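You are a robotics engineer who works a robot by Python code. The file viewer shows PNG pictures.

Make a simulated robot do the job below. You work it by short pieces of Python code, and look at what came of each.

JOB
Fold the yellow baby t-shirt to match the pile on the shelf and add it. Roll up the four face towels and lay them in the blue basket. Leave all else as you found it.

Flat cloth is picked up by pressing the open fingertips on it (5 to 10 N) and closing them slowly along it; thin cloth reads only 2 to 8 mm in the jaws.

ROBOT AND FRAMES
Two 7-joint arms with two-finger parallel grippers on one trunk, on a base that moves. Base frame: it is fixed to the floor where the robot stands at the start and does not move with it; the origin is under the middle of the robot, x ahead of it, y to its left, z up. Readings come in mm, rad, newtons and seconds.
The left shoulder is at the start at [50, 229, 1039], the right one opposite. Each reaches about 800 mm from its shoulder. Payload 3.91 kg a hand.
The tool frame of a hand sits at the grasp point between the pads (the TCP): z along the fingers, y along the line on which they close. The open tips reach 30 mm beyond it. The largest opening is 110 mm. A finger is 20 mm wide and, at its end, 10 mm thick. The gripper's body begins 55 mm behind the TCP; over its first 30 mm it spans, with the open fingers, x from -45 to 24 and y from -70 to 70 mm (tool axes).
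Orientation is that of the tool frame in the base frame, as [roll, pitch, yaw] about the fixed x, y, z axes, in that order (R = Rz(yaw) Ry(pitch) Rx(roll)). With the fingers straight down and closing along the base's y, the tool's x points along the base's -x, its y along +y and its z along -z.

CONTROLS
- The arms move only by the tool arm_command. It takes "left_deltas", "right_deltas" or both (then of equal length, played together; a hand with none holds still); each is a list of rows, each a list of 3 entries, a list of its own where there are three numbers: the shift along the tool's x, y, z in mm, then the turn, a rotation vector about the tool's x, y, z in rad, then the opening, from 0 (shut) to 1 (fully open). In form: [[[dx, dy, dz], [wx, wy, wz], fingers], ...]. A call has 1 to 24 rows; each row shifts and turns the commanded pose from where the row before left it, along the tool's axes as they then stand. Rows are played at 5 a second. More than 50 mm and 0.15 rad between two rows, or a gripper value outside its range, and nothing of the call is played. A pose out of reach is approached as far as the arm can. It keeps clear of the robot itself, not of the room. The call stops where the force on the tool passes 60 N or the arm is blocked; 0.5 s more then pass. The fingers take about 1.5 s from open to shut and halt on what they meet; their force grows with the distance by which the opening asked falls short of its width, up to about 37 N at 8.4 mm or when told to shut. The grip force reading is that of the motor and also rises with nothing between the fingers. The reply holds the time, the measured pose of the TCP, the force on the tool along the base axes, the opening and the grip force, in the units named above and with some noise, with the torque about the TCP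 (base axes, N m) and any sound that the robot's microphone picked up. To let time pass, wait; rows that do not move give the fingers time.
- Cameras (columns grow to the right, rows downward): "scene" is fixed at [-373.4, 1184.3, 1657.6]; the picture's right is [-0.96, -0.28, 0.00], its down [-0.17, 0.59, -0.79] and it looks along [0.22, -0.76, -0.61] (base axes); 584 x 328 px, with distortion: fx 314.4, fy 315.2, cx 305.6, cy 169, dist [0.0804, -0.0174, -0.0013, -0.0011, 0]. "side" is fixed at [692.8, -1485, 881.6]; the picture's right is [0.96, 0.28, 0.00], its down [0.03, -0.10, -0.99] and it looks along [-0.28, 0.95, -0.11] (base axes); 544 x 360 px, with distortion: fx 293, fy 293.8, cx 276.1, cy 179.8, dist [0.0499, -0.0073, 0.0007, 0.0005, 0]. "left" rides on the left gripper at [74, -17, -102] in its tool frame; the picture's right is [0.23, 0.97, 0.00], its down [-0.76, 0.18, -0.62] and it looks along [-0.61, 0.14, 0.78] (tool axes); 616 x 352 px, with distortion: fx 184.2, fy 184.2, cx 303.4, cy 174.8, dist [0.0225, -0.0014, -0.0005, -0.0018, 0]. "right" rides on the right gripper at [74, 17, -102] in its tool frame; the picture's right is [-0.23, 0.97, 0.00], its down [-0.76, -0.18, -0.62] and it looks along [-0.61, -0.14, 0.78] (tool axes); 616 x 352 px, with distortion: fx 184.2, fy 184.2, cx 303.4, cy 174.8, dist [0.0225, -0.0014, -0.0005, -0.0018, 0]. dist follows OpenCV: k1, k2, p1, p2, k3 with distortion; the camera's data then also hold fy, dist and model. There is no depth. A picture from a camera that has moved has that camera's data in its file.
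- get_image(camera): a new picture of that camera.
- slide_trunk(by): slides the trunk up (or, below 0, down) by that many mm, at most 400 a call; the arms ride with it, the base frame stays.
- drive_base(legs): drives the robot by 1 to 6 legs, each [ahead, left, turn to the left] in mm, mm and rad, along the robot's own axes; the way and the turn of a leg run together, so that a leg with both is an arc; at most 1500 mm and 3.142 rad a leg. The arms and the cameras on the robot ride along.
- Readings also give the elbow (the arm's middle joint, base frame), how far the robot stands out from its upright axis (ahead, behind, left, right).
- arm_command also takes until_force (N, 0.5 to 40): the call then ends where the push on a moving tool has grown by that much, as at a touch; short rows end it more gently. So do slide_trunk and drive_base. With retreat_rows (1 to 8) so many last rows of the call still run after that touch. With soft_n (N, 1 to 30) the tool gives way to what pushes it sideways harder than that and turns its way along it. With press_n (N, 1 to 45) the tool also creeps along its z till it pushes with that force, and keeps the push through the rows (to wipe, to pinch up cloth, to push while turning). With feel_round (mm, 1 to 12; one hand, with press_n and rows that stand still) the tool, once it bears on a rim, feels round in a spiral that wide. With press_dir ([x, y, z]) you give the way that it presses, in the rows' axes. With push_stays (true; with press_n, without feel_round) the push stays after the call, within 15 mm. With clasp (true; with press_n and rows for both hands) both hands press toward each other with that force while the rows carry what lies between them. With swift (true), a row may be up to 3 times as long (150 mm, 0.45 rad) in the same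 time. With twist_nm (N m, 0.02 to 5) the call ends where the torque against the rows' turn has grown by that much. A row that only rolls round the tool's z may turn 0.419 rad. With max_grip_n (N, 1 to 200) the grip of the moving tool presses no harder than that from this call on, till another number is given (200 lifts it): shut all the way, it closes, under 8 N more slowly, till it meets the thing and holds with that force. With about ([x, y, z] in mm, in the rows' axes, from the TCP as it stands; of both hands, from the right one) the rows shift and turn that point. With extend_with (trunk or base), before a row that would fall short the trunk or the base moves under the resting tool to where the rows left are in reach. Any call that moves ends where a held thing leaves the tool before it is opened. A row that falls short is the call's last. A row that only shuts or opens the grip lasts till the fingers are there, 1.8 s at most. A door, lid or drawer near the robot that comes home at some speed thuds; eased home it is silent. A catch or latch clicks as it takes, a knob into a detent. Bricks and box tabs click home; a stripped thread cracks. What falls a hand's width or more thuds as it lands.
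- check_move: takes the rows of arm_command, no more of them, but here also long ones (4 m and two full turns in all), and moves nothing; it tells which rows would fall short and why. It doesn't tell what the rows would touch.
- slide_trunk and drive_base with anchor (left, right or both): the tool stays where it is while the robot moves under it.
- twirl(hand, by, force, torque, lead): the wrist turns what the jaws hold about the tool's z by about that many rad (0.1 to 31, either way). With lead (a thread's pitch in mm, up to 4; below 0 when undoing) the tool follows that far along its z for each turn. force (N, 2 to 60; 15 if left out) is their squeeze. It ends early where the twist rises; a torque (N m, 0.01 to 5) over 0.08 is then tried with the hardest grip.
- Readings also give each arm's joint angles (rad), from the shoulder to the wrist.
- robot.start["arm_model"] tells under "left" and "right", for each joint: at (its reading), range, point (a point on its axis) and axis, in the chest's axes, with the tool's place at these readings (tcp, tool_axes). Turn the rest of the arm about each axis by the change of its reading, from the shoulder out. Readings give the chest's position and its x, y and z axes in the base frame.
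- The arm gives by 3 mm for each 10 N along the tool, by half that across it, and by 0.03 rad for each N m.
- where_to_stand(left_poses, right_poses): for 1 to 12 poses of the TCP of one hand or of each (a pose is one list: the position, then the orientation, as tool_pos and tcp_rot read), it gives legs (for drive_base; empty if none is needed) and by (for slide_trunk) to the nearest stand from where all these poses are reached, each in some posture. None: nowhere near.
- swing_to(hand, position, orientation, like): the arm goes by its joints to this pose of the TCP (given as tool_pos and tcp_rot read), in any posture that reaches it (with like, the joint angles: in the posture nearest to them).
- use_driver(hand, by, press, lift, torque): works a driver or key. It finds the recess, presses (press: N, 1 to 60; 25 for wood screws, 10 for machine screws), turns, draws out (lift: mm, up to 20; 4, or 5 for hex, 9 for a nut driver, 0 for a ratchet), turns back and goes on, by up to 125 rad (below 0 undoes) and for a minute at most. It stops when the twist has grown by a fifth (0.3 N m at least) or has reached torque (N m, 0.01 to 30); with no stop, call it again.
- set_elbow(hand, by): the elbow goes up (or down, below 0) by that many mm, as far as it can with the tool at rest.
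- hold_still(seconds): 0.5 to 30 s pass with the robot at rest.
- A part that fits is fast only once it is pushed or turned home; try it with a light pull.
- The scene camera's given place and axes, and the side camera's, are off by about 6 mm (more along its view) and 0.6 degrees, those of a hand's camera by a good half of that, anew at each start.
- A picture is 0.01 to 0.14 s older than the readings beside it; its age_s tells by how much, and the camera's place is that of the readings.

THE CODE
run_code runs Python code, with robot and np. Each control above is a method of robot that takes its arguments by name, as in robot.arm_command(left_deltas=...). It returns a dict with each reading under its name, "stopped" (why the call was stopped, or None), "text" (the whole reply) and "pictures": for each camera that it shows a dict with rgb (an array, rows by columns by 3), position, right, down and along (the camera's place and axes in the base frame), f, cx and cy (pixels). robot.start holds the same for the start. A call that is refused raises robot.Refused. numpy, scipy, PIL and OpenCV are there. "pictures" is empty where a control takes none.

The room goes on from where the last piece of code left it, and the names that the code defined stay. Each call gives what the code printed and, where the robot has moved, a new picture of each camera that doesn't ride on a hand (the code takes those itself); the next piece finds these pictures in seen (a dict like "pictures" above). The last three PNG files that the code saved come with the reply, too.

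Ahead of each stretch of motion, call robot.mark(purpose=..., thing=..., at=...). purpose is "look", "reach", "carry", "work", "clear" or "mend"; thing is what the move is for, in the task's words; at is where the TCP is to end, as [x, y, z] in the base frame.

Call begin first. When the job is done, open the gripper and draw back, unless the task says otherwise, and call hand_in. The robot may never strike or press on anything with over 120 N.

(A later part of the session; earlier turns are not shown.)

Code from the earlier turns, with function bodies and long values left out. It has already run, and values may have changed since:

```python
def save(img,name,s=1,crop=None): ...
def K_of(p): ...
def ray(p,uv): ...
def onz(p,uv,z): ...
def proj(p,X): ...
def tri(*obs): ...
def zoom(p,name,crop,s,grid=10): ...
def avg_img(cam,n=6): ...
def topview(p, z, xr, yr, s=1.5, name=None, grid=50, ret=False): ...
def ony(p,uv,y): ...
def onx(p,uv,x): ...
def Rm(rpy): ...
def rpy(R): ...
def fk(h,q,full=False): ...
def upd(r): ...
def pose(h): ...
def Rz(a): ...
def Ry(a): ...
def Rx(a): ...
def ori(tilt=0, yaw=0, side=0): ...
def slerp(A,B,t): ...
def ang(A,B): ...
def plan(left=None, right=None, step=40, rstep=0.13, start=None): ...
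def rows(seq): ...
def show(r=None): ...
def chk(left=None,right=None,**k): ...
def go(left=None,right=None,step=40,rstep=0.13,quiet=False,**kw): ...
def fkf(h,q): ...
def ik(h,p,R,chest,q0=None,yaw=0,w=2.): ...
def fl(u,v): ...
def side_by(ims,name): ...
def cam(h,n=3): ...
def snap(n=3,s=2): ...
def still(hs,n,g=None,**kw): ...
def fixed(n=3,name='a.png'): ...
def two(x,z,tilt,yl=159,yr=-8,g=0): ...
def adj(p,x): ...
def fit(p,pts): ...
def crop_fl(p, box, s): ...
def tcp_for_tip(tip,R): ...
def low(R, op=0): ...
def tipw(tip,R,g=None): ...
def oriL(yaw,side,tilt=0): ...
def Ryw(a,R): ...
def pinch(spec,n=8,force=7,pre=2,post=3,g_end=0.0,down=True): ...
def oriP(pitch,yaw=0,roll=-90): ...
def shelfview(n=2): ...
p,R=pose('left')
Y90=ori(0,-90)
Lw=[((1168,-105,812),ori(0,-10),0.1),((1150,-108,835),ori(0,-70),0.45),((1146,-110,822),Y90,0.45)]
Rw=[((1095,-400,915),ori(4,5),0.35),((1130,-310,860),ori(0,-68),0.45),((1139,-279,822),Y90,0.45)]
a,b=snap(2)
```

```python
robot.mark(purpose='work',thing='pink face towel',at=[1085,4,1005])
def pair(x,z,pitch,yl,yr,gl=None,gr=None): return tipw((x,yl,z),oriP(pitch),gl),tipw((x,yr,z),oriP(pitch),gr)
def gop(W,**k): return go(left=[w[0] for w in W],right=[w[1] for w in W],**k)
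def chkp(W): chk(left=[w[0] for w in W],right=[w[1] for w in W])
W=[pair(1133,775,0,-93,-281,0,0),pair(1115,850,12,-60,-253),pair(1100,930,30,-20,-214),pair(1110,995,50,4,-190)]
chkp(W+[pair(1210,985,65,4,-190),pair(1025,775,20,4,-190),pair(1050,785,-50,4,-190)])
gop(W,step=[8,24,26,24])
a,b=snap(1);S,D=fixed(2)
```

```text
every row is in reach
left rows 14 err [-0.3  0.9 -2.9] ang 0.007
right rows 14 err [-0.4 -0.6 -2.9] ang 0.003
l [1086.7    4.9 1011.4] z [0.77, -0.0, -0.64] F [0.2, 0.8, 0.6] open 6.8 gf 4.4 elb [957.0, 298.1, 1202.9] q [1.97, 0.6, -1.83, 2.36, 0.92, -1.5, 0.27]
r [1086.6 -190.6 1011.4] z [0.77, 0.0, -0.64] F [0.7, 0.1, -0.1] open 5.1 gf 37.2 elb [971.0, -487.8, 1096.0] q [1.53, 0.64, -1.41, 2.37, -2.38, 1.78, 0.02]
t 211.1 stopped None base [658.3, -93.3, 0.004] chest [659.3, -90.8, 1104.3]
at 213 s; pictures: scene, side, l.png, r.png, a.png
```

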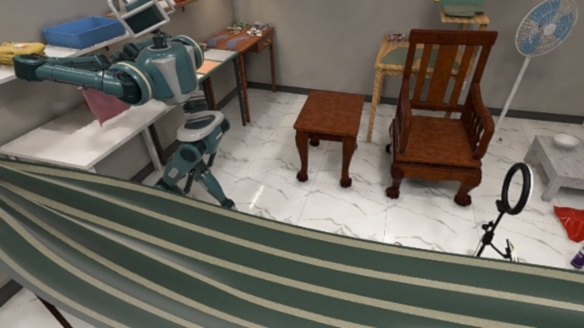

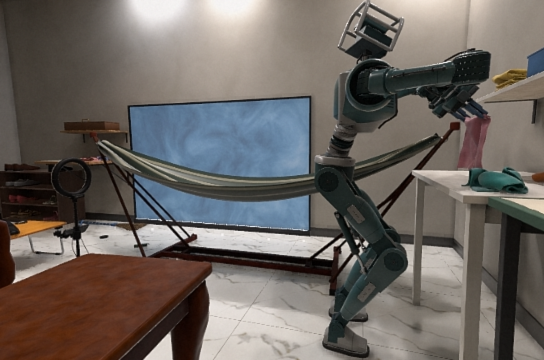

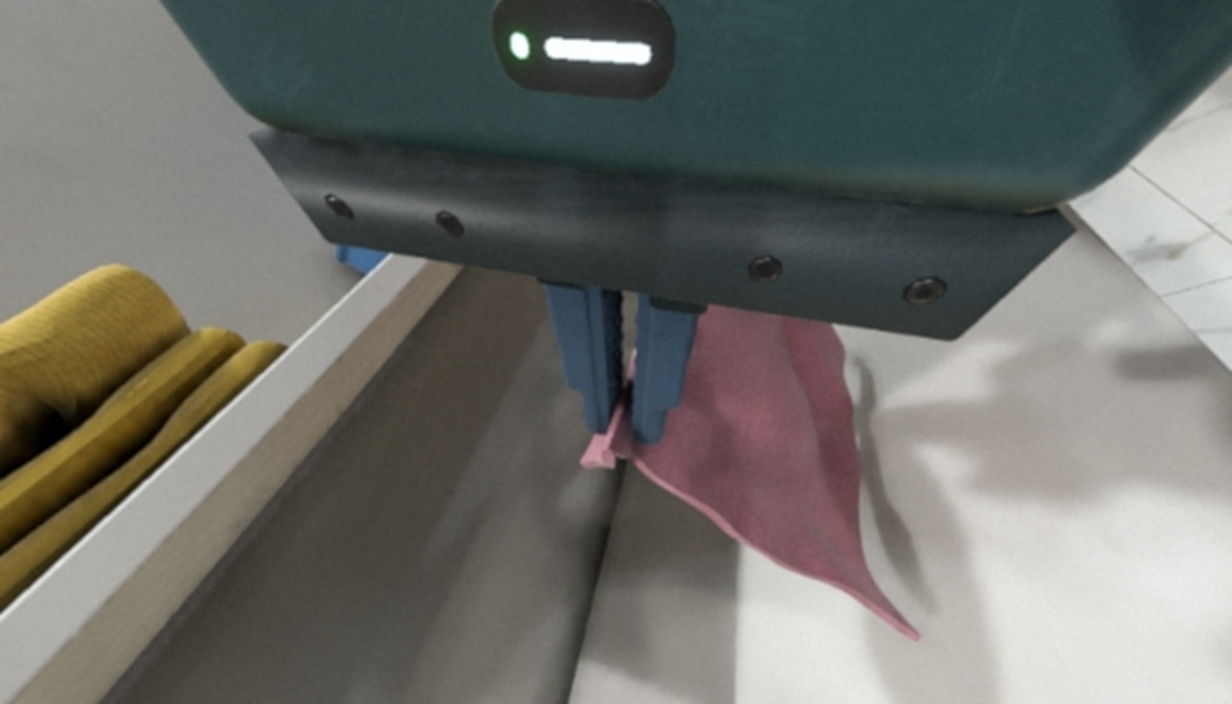

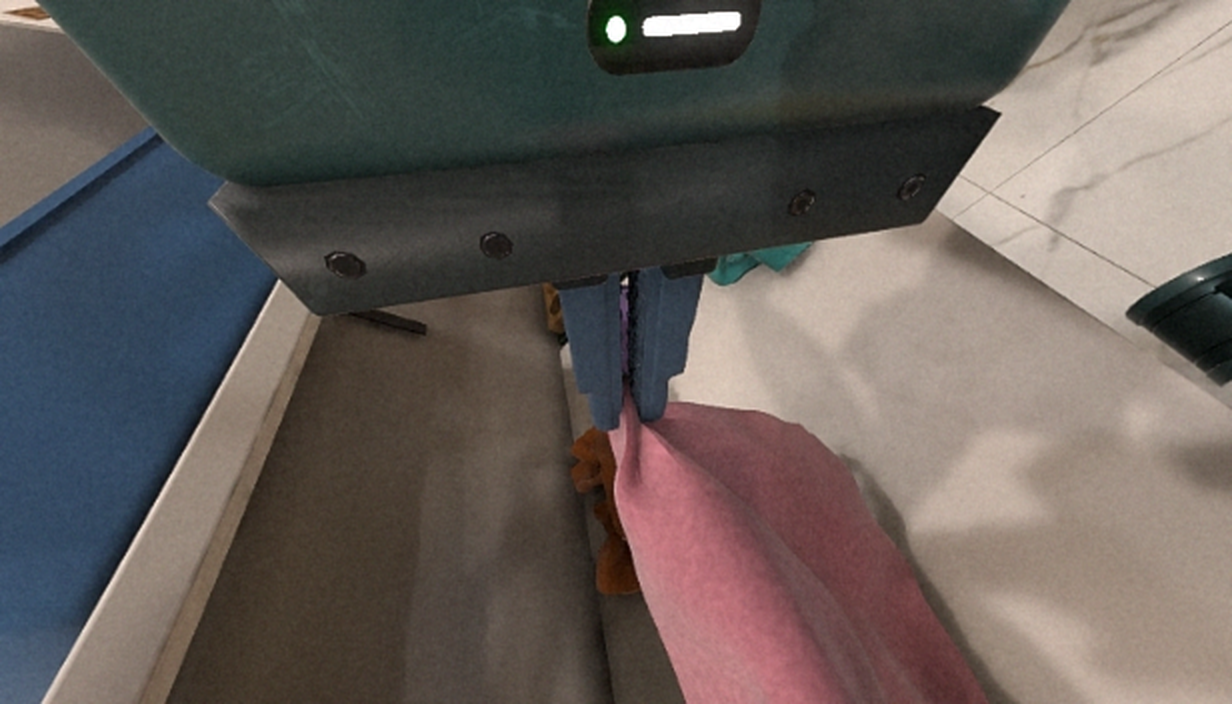

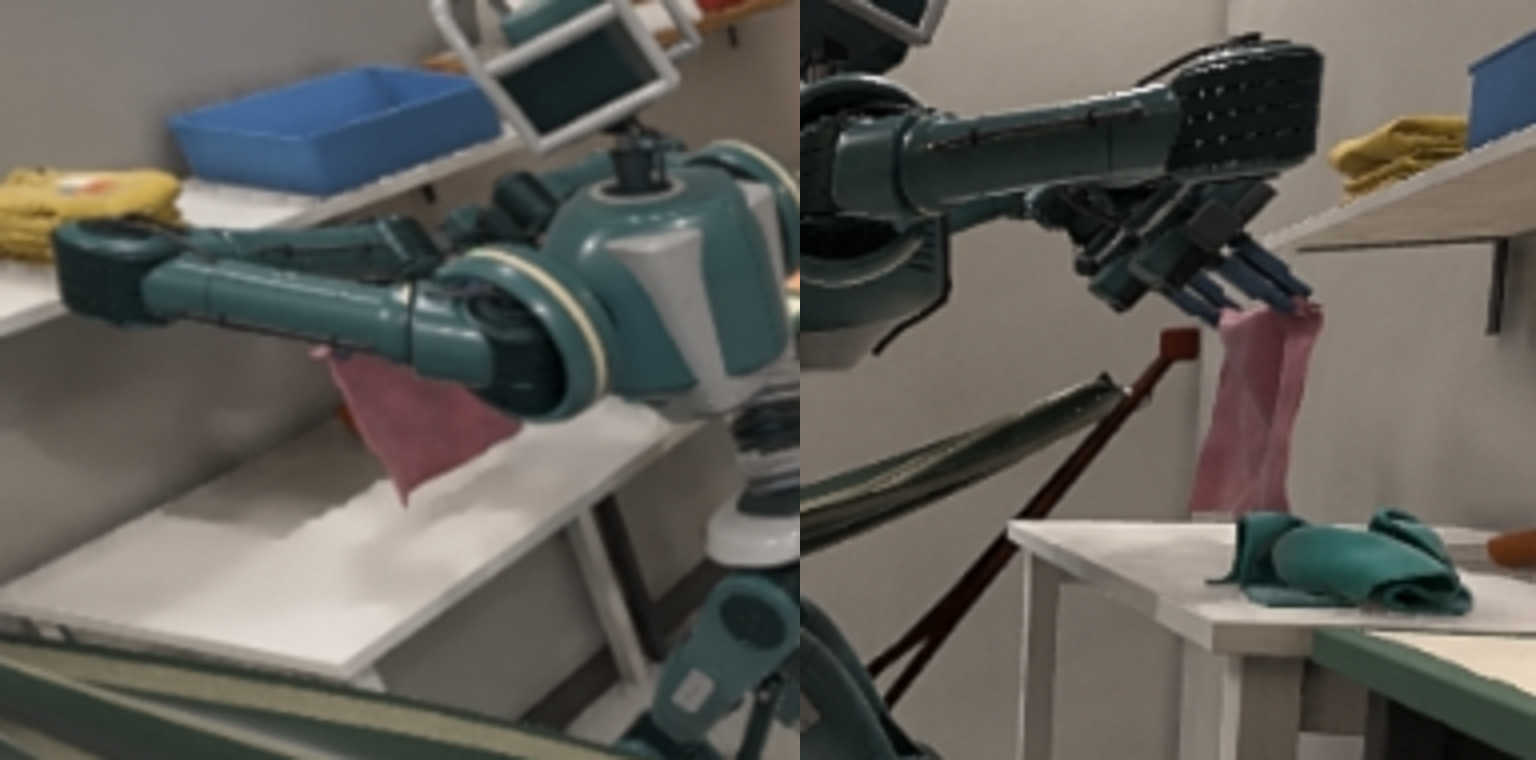

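```python
W=[pair(1195,988,65,4,-190),pair(1240,978,70,4,-190),pair(1238,962,70,4,-190),pair(1205,943,66,4,-190),pair(1150,905,55,4,-190),pair(1090,850,35,4,-190),pair(1045,803,15,4,-190),pair(1015,782,0,4,-190)]
chkp(W)
gop(W,step=[24,14,7,14,20,22,20,16])
a,b=snap(1);S,D=fixed(2)
```

```text
every row is in reach
left rows 28 err [0.3 0.4 0. ] ang 0.005
right rows 28 err [ 0.2 -0.5  0.4] ang 0.009
l [1015.3    4.4  812. ] z [0.0, 0.0, -1.0] F [0.2, -0.1, 0.4] open 6.6 gf 3.8 elb [982.2, 285.9, 1101.1] q [1.58, 0.55, -1.94, 2.05, 1.4, -1.24, -0.05]
r [1015.2 -190.5  812.4] z [-0.01, -0.0, -1.0] F [0.4, 0.1, -0.3] open 4.6 gf 36.5 elb [980.0, -473.0, 1096.9] q [1.57, 0.58, -1.92, 2.06, -1.74, 1.26, -0.07]
t 219.9 stopped None base [658.4, -93.3, 0.004] chest [659.3, -90.6, 1104.3]
at 220 s; pictures: scene, side, l.png, r.png, a.png
```

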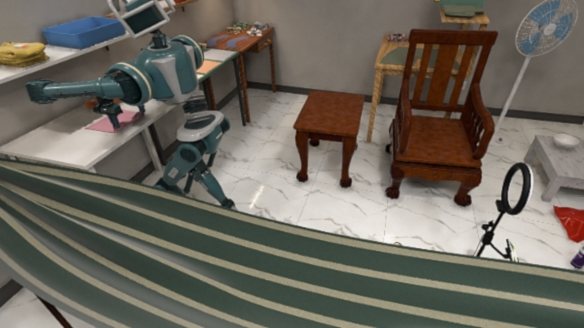

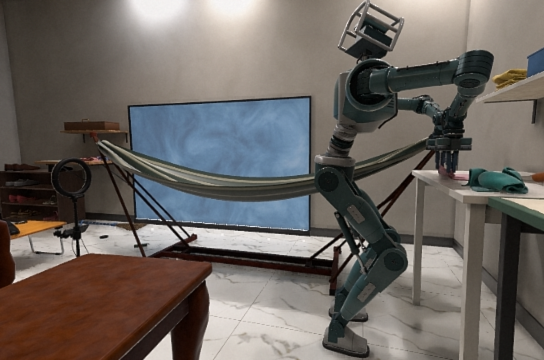

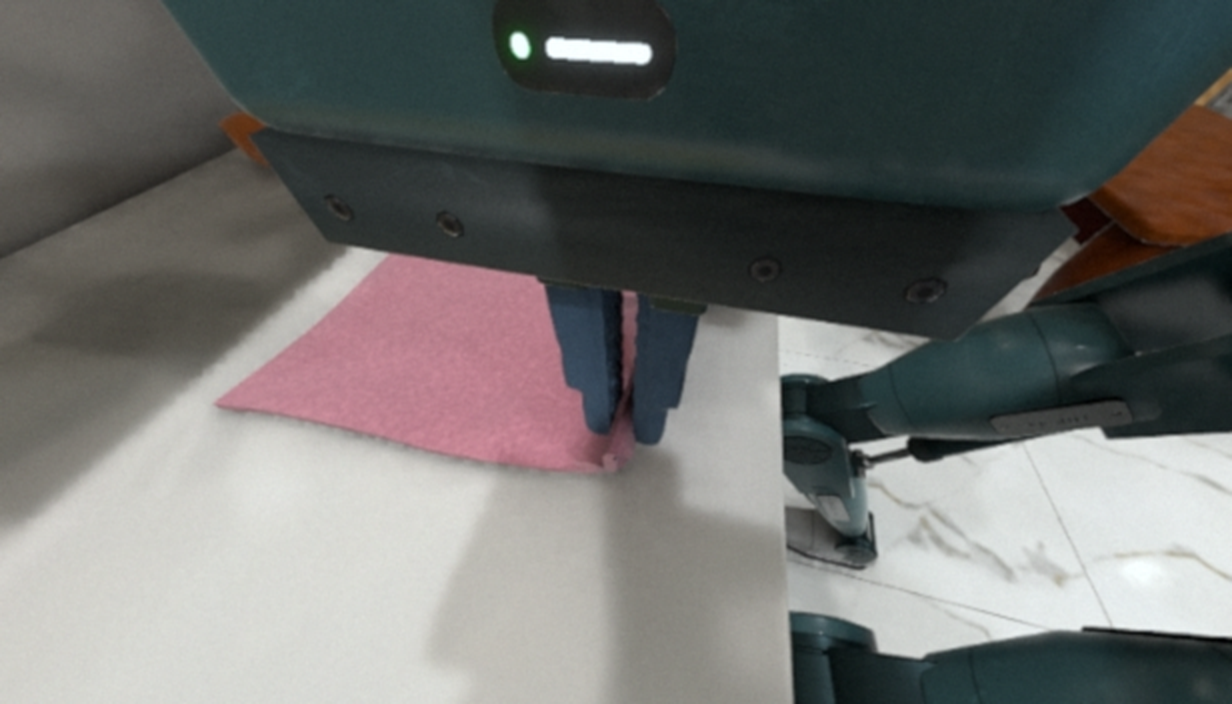

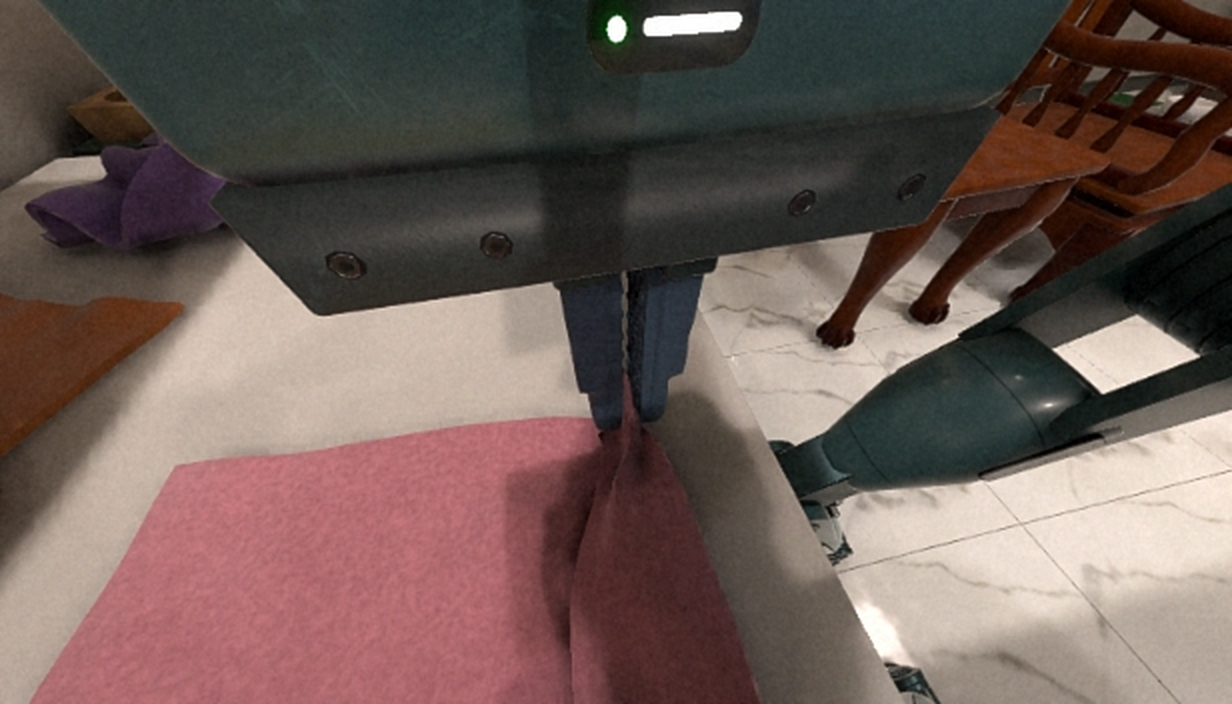

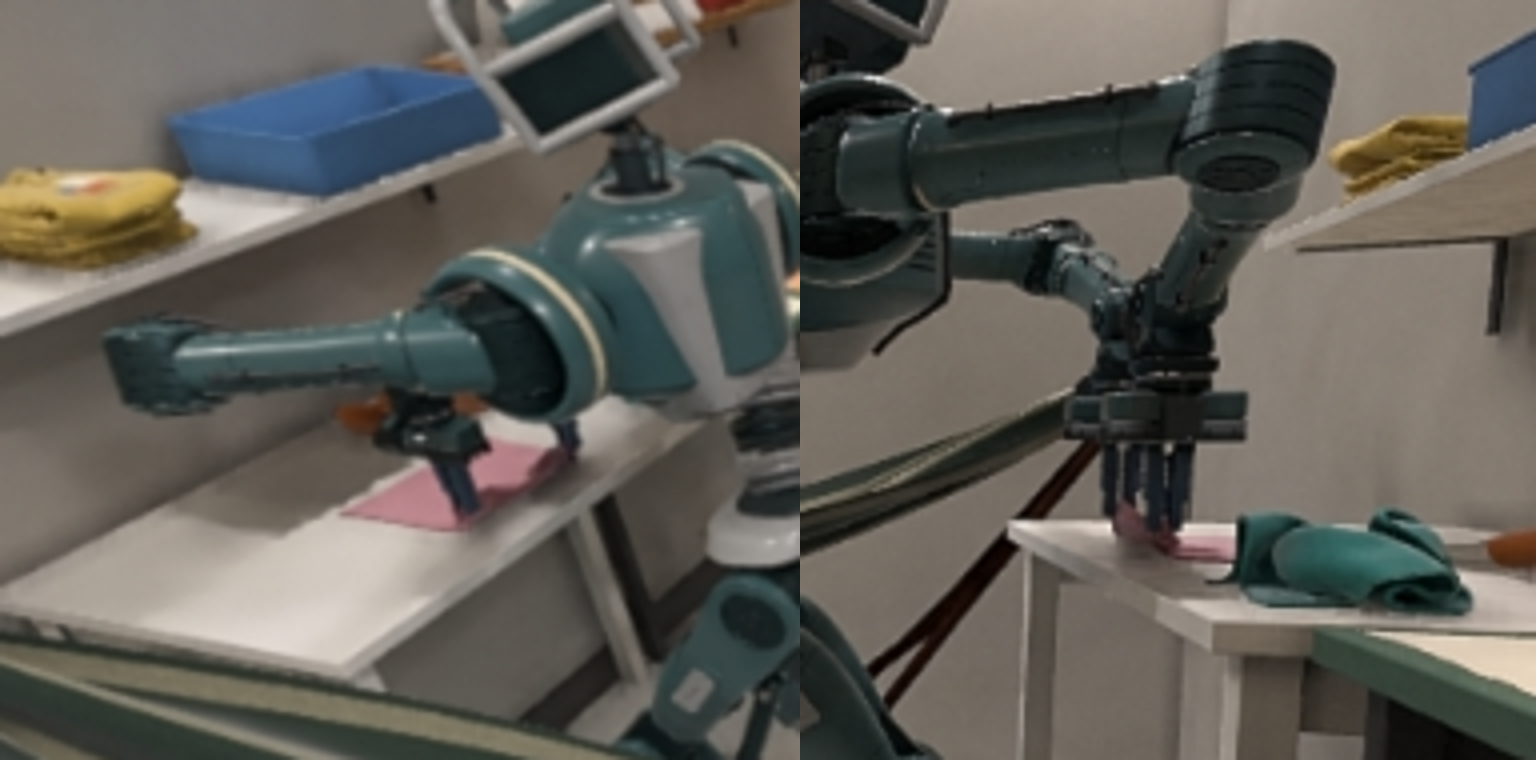

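```python
W=[pair(1016,780,-15,4,-190),pair(1022,776,-33,4,-190),pair(1030,772,-50,4,-190)]
chkp(W)
gop(W,step=10,rstep=0.11)
a,b=snap(2)
side_by([crop_fl(a,(440,300,840,560),4),crop_fl(b,(440,300,840,700),4)],'a.png')
```

```text
every row is in reach
left rows 9 err [-0.1  0.6 -0.8] ang 0.003
right rows 9 err [0.2 0.1 0.1] ang 0.002
l [1052.9    4.6  790.5] z [-0.77, -0.0, -0.64] F [-0.2, -0.4, 0.9] open 4.6 gf 36.8 elb [1002.9, 202.0, 1027.1] q [1.32, 0.26, -1.82, 1.08, 2.14, -1.79, -0.77]
r [1053.2 -189.9  791.4] z [-0.76, -0.0, -0.64] F [-0.3, -0.5, 0.9] open 4.6 gf 37.2 elb [1002.0, -387.0, 1027.9] q [1.32, 0.28, -1.82, 1.1, -1.01, 1.79, -0.77]
t 222.2 stopped None base [658.3, -93.3, 0.004] chest [659.3, -90.8, 1106.8]
at 223 s; pictures: scene, side, l.png, r.png, a.png
```

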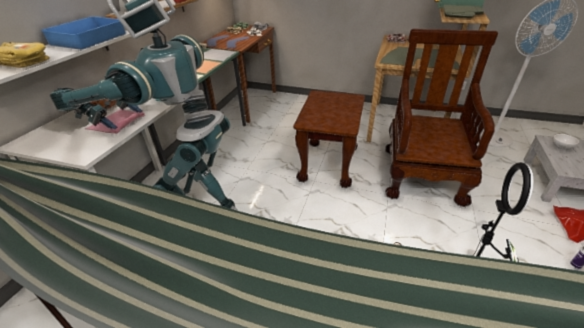

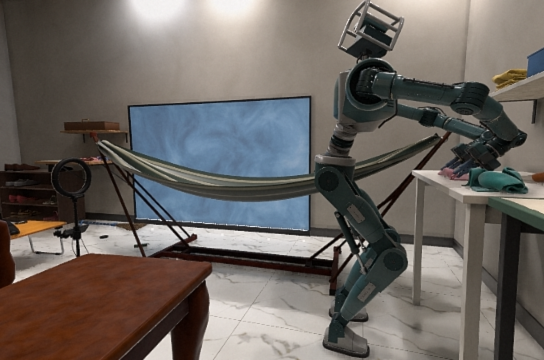

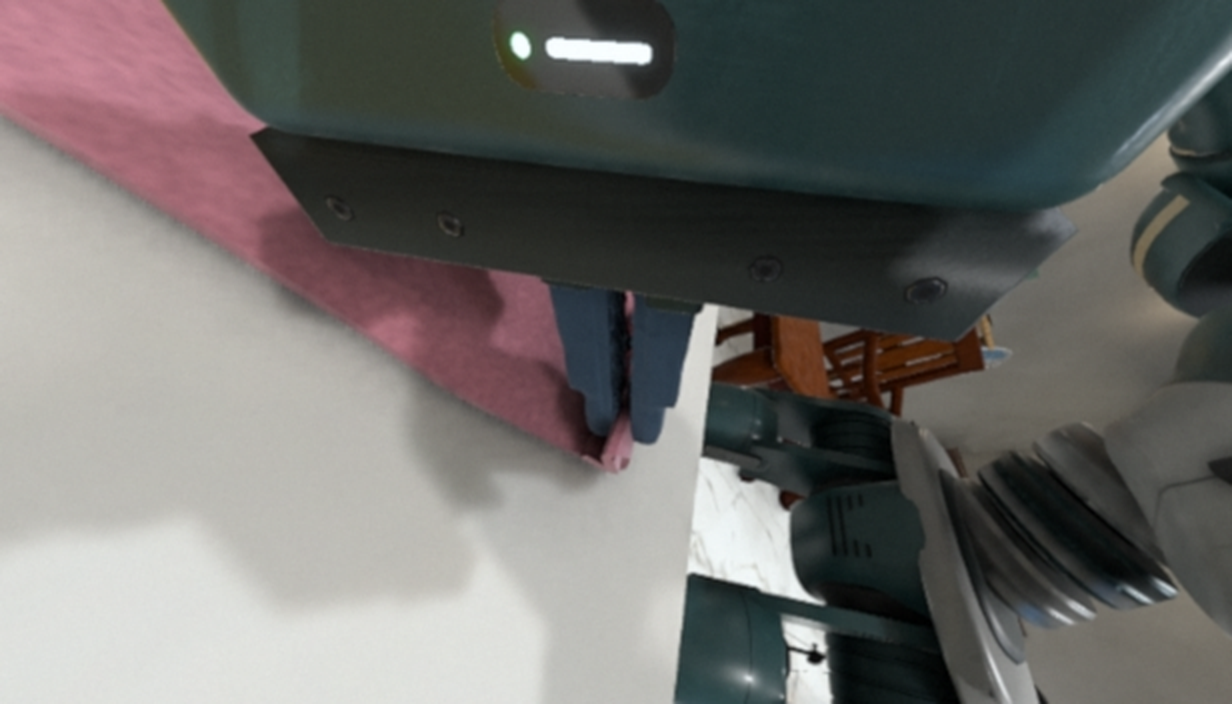

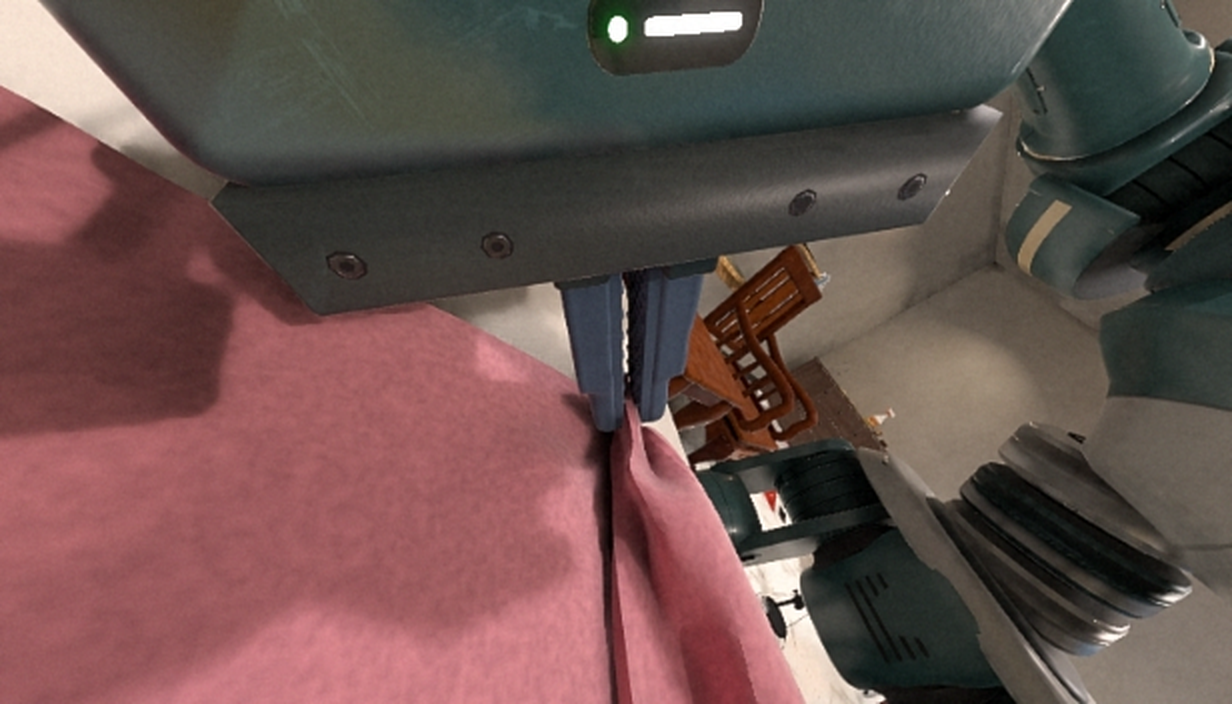

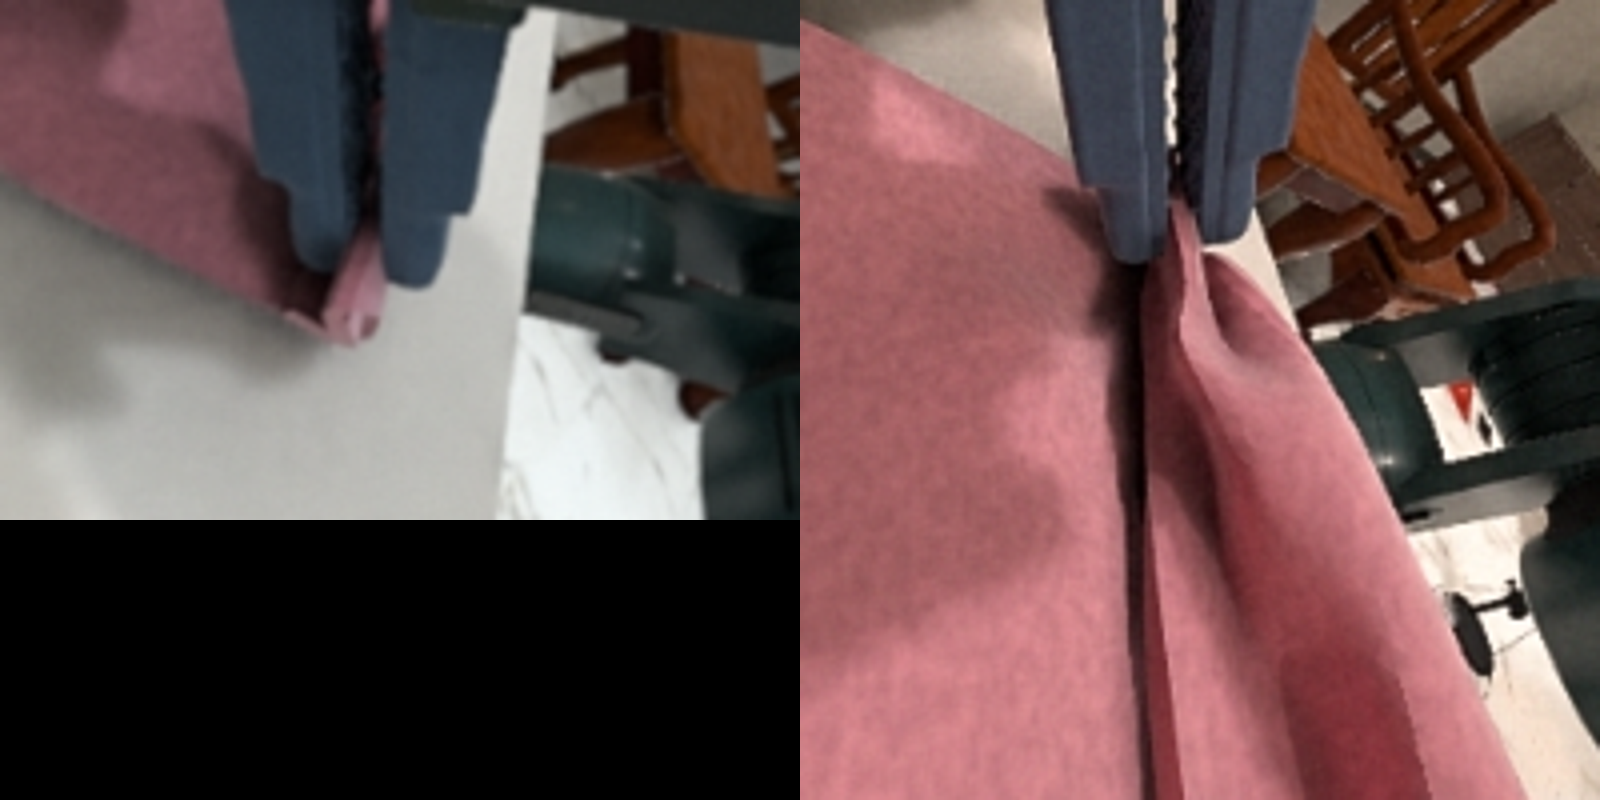

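```python
robot.mark(purpose='work',thing='pink face towel',at=[1010,-160,840])
Rw=[tipw((1028,-190,775),oriP(-50),0.13),tipw((1028,-196,776),oriP(-50),0.14),tipw((1028,-235,777),oriP(-50),0.14),tipw((1028,-238,815),oriP(-35),0.3),tipw((1018,-180,822),oriP(10),0.45)]
go(right=Rw,step=[2,3,10,16,16])
a,b=snap(2);S,D=fixed(2)
```

```text
right rows 19 err [-0.5 -0.7 -0.4] ang 0.006
l [1053.4    4.6  790.7] z [-0.77, -0.0, -0.64] F [0.3, -0.3, 1.0] open 4.6 gf 37.1 elb [1003.9, 201.0, 1031.1] q [1.34, 0.26, -1.85, 1.08, 2.16, -1.78, -0.78]
r [1012.3 -180.7  851.1] z [0.18, -0.0, -0.98] F [0.2, 0.1, -0.1] open 49.1 gf 0.1 elb [981.9, -468.0, 1123.0] q [1.66, 0.56, -1.91, 2.21, -1.87, 1.31, 0.13]
t 226.8 stopped None base [658.3, -93.3, 0.004] chest [659.4, -91.0, 1106.7]
at 227 s; pictures: scene, side, l.png, r.png, a.png
```

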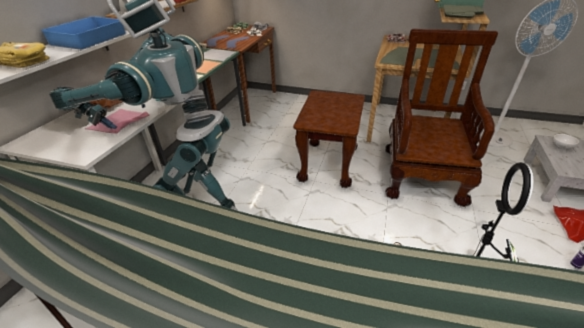

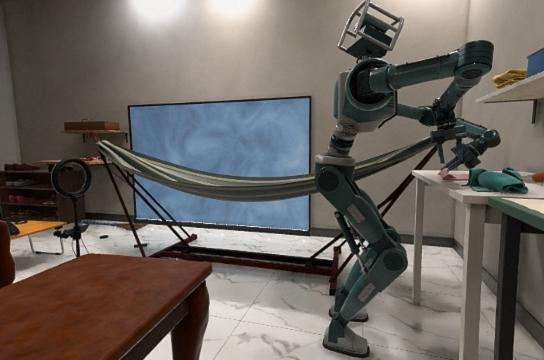

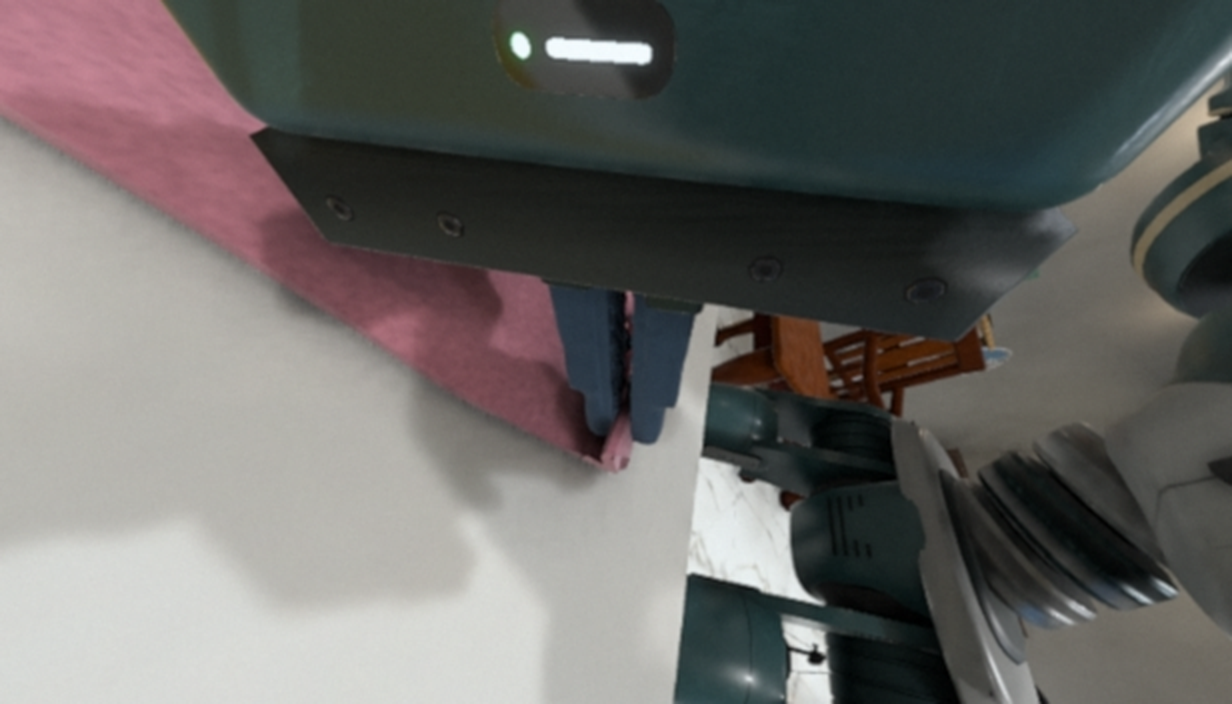

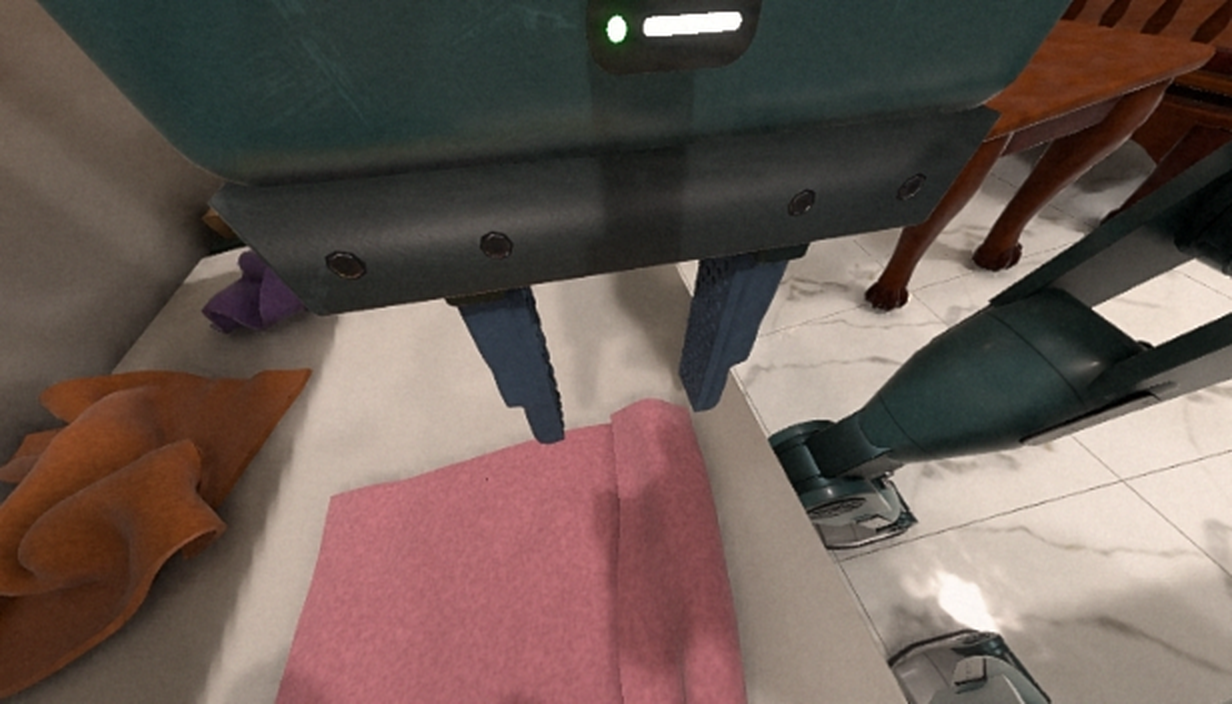

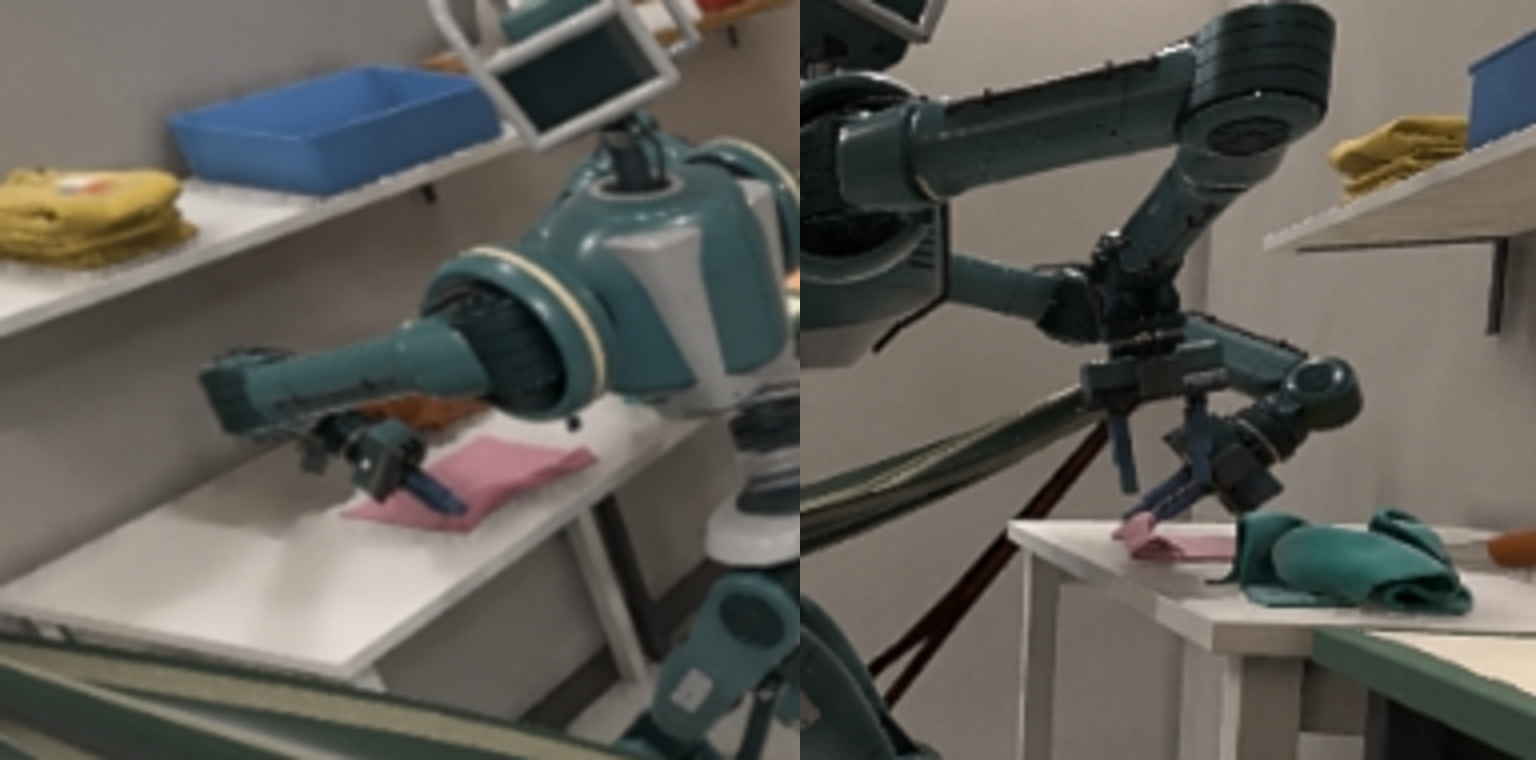

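```python
Lw=[tipw((1028,4,775),oriP(-50),0.13),tipw((1028,10,776),oriP(-50),0.14),tipw((1028,48,777),oriP(-50),0.14),tipw((1028,52,815),oriP(-35),0.3),tipw((1018,-8,822),oriP(10),0.55)]
go(left=Lw,step=[2,3,10,16,16])
a,b=snap(3)
side_by([topview(a,762,(950,1220),(-120,60),3.2,grid=20),topview(b,762,(950,1220),(-260,-80),3.2,grid=20)],'a.png')
```

```text
left rows 20 err [ 0.2 -1.   0.6] ang 0.006
l [1013.    -9.   852.1] z [0.17, -0.0, -0.99] F [0.3, 0.0, 1.1] open 60.7 gf 0.1 elb [984.8, 278.8, 1124.9] q [1.66, 0.53, -1.91, 2.19, 1.29, -1.31, 0.14]
r [1012.5 -180.8  851. ] z [0.17, -0.0, -0.98] F [0.0, 0.4, -0.1] open 49.1 gf 0.0 elb [982.1, -469.1, 1122.0] q [1.66, 0.56, -1.91, 2.2, -1.87, 1.32, 0.13]
t 231.2 stopped None base [658.4, -93.3, 0.004] chest [659.4, -90.7, 1106.0]
at 231 s; pictures: scene, side, l.png, r.png, a.png
```

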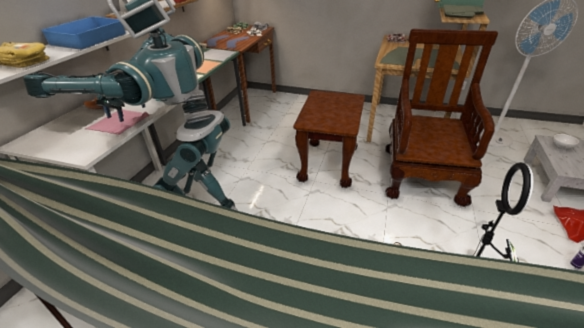

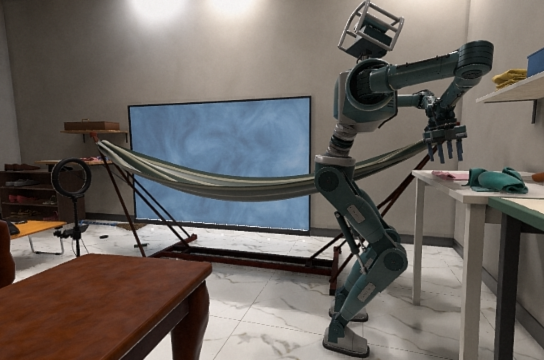

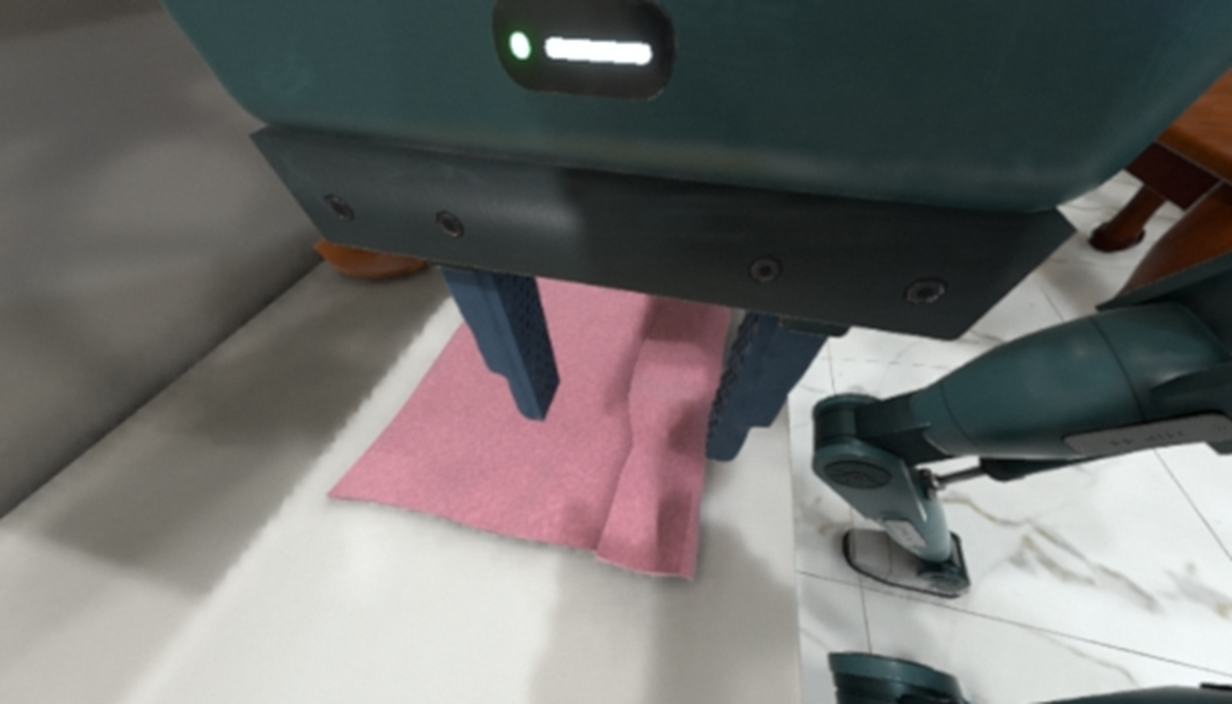

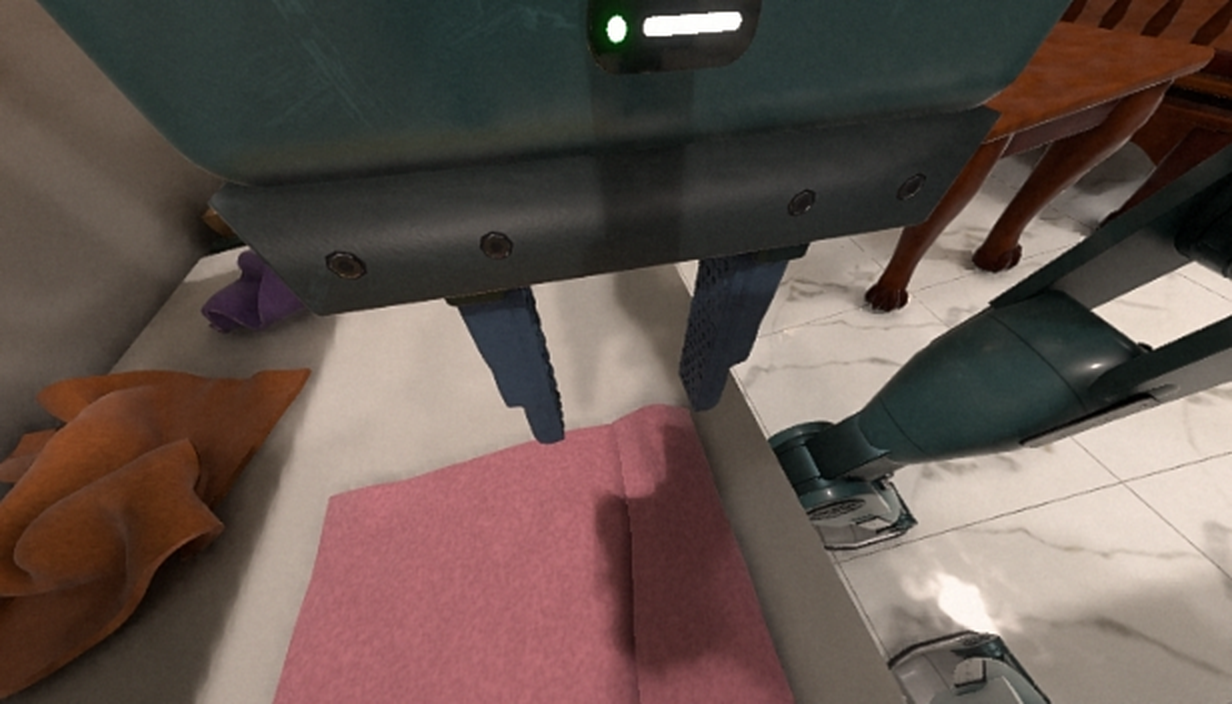

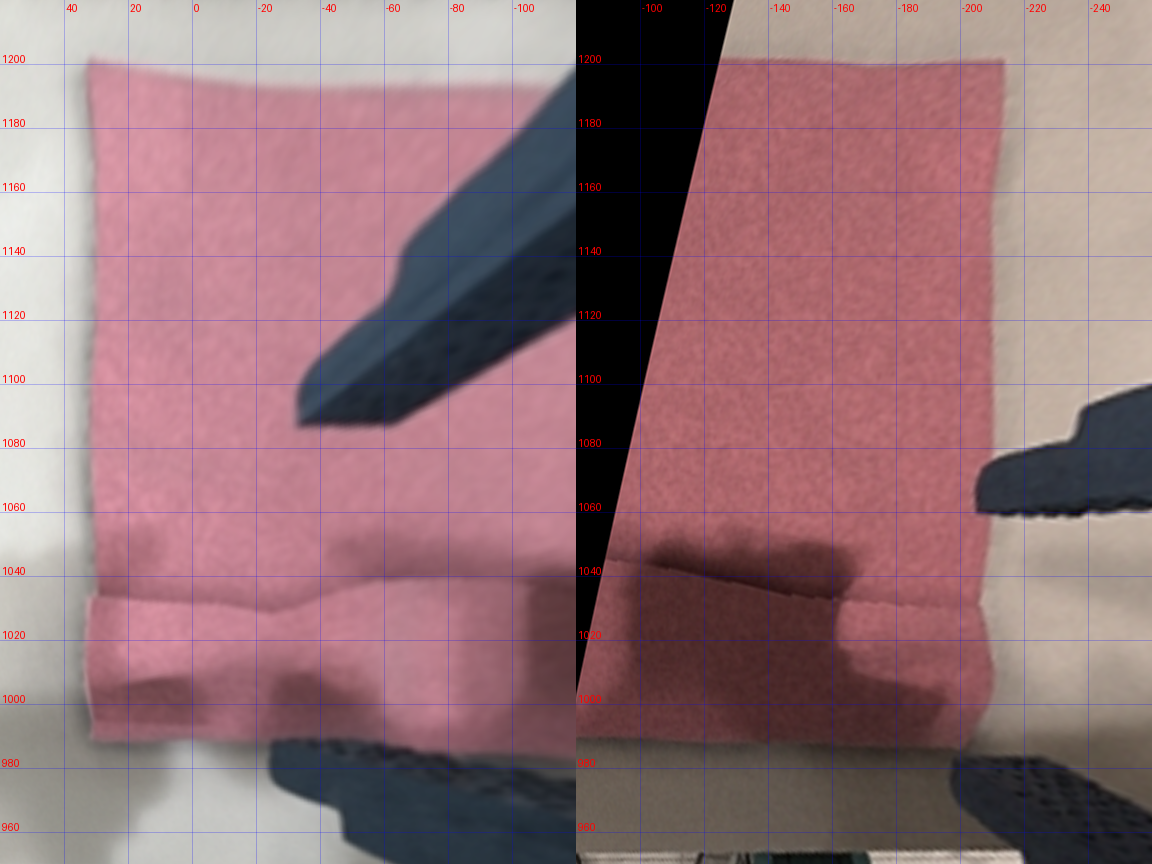

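```python
import inspect
show()
a,b=snap(2)
fixed(3)
```

```text
l [1013.    -9.   852.1] z [0.17, -0.0, -0.99] F [0.3, 0.0, 1.1] open 60.7 gf 0.1 elb [984.8, 278.8, 1124.9] q [1.66, 0.53, -1.91, 2.19, 1.29, -1.31, 0.14]
r [1012.5 -180.8  851. ] z [0.17, -0.0, -0.98] F [0.0, 0.4, -0.1] open 49.1 gf 0.0 elb [982.1, -469.1, 1122.0] q [1.66, 0.56, -1.91, 2.2, -1.87, 1.32, 0.13]
t 231.2 stopped None base [658.4, -93.3, 0.004] chest [659.4, -90.7, 1106.0]
at 231 s; pictures: l.png, r.png, a.png
```

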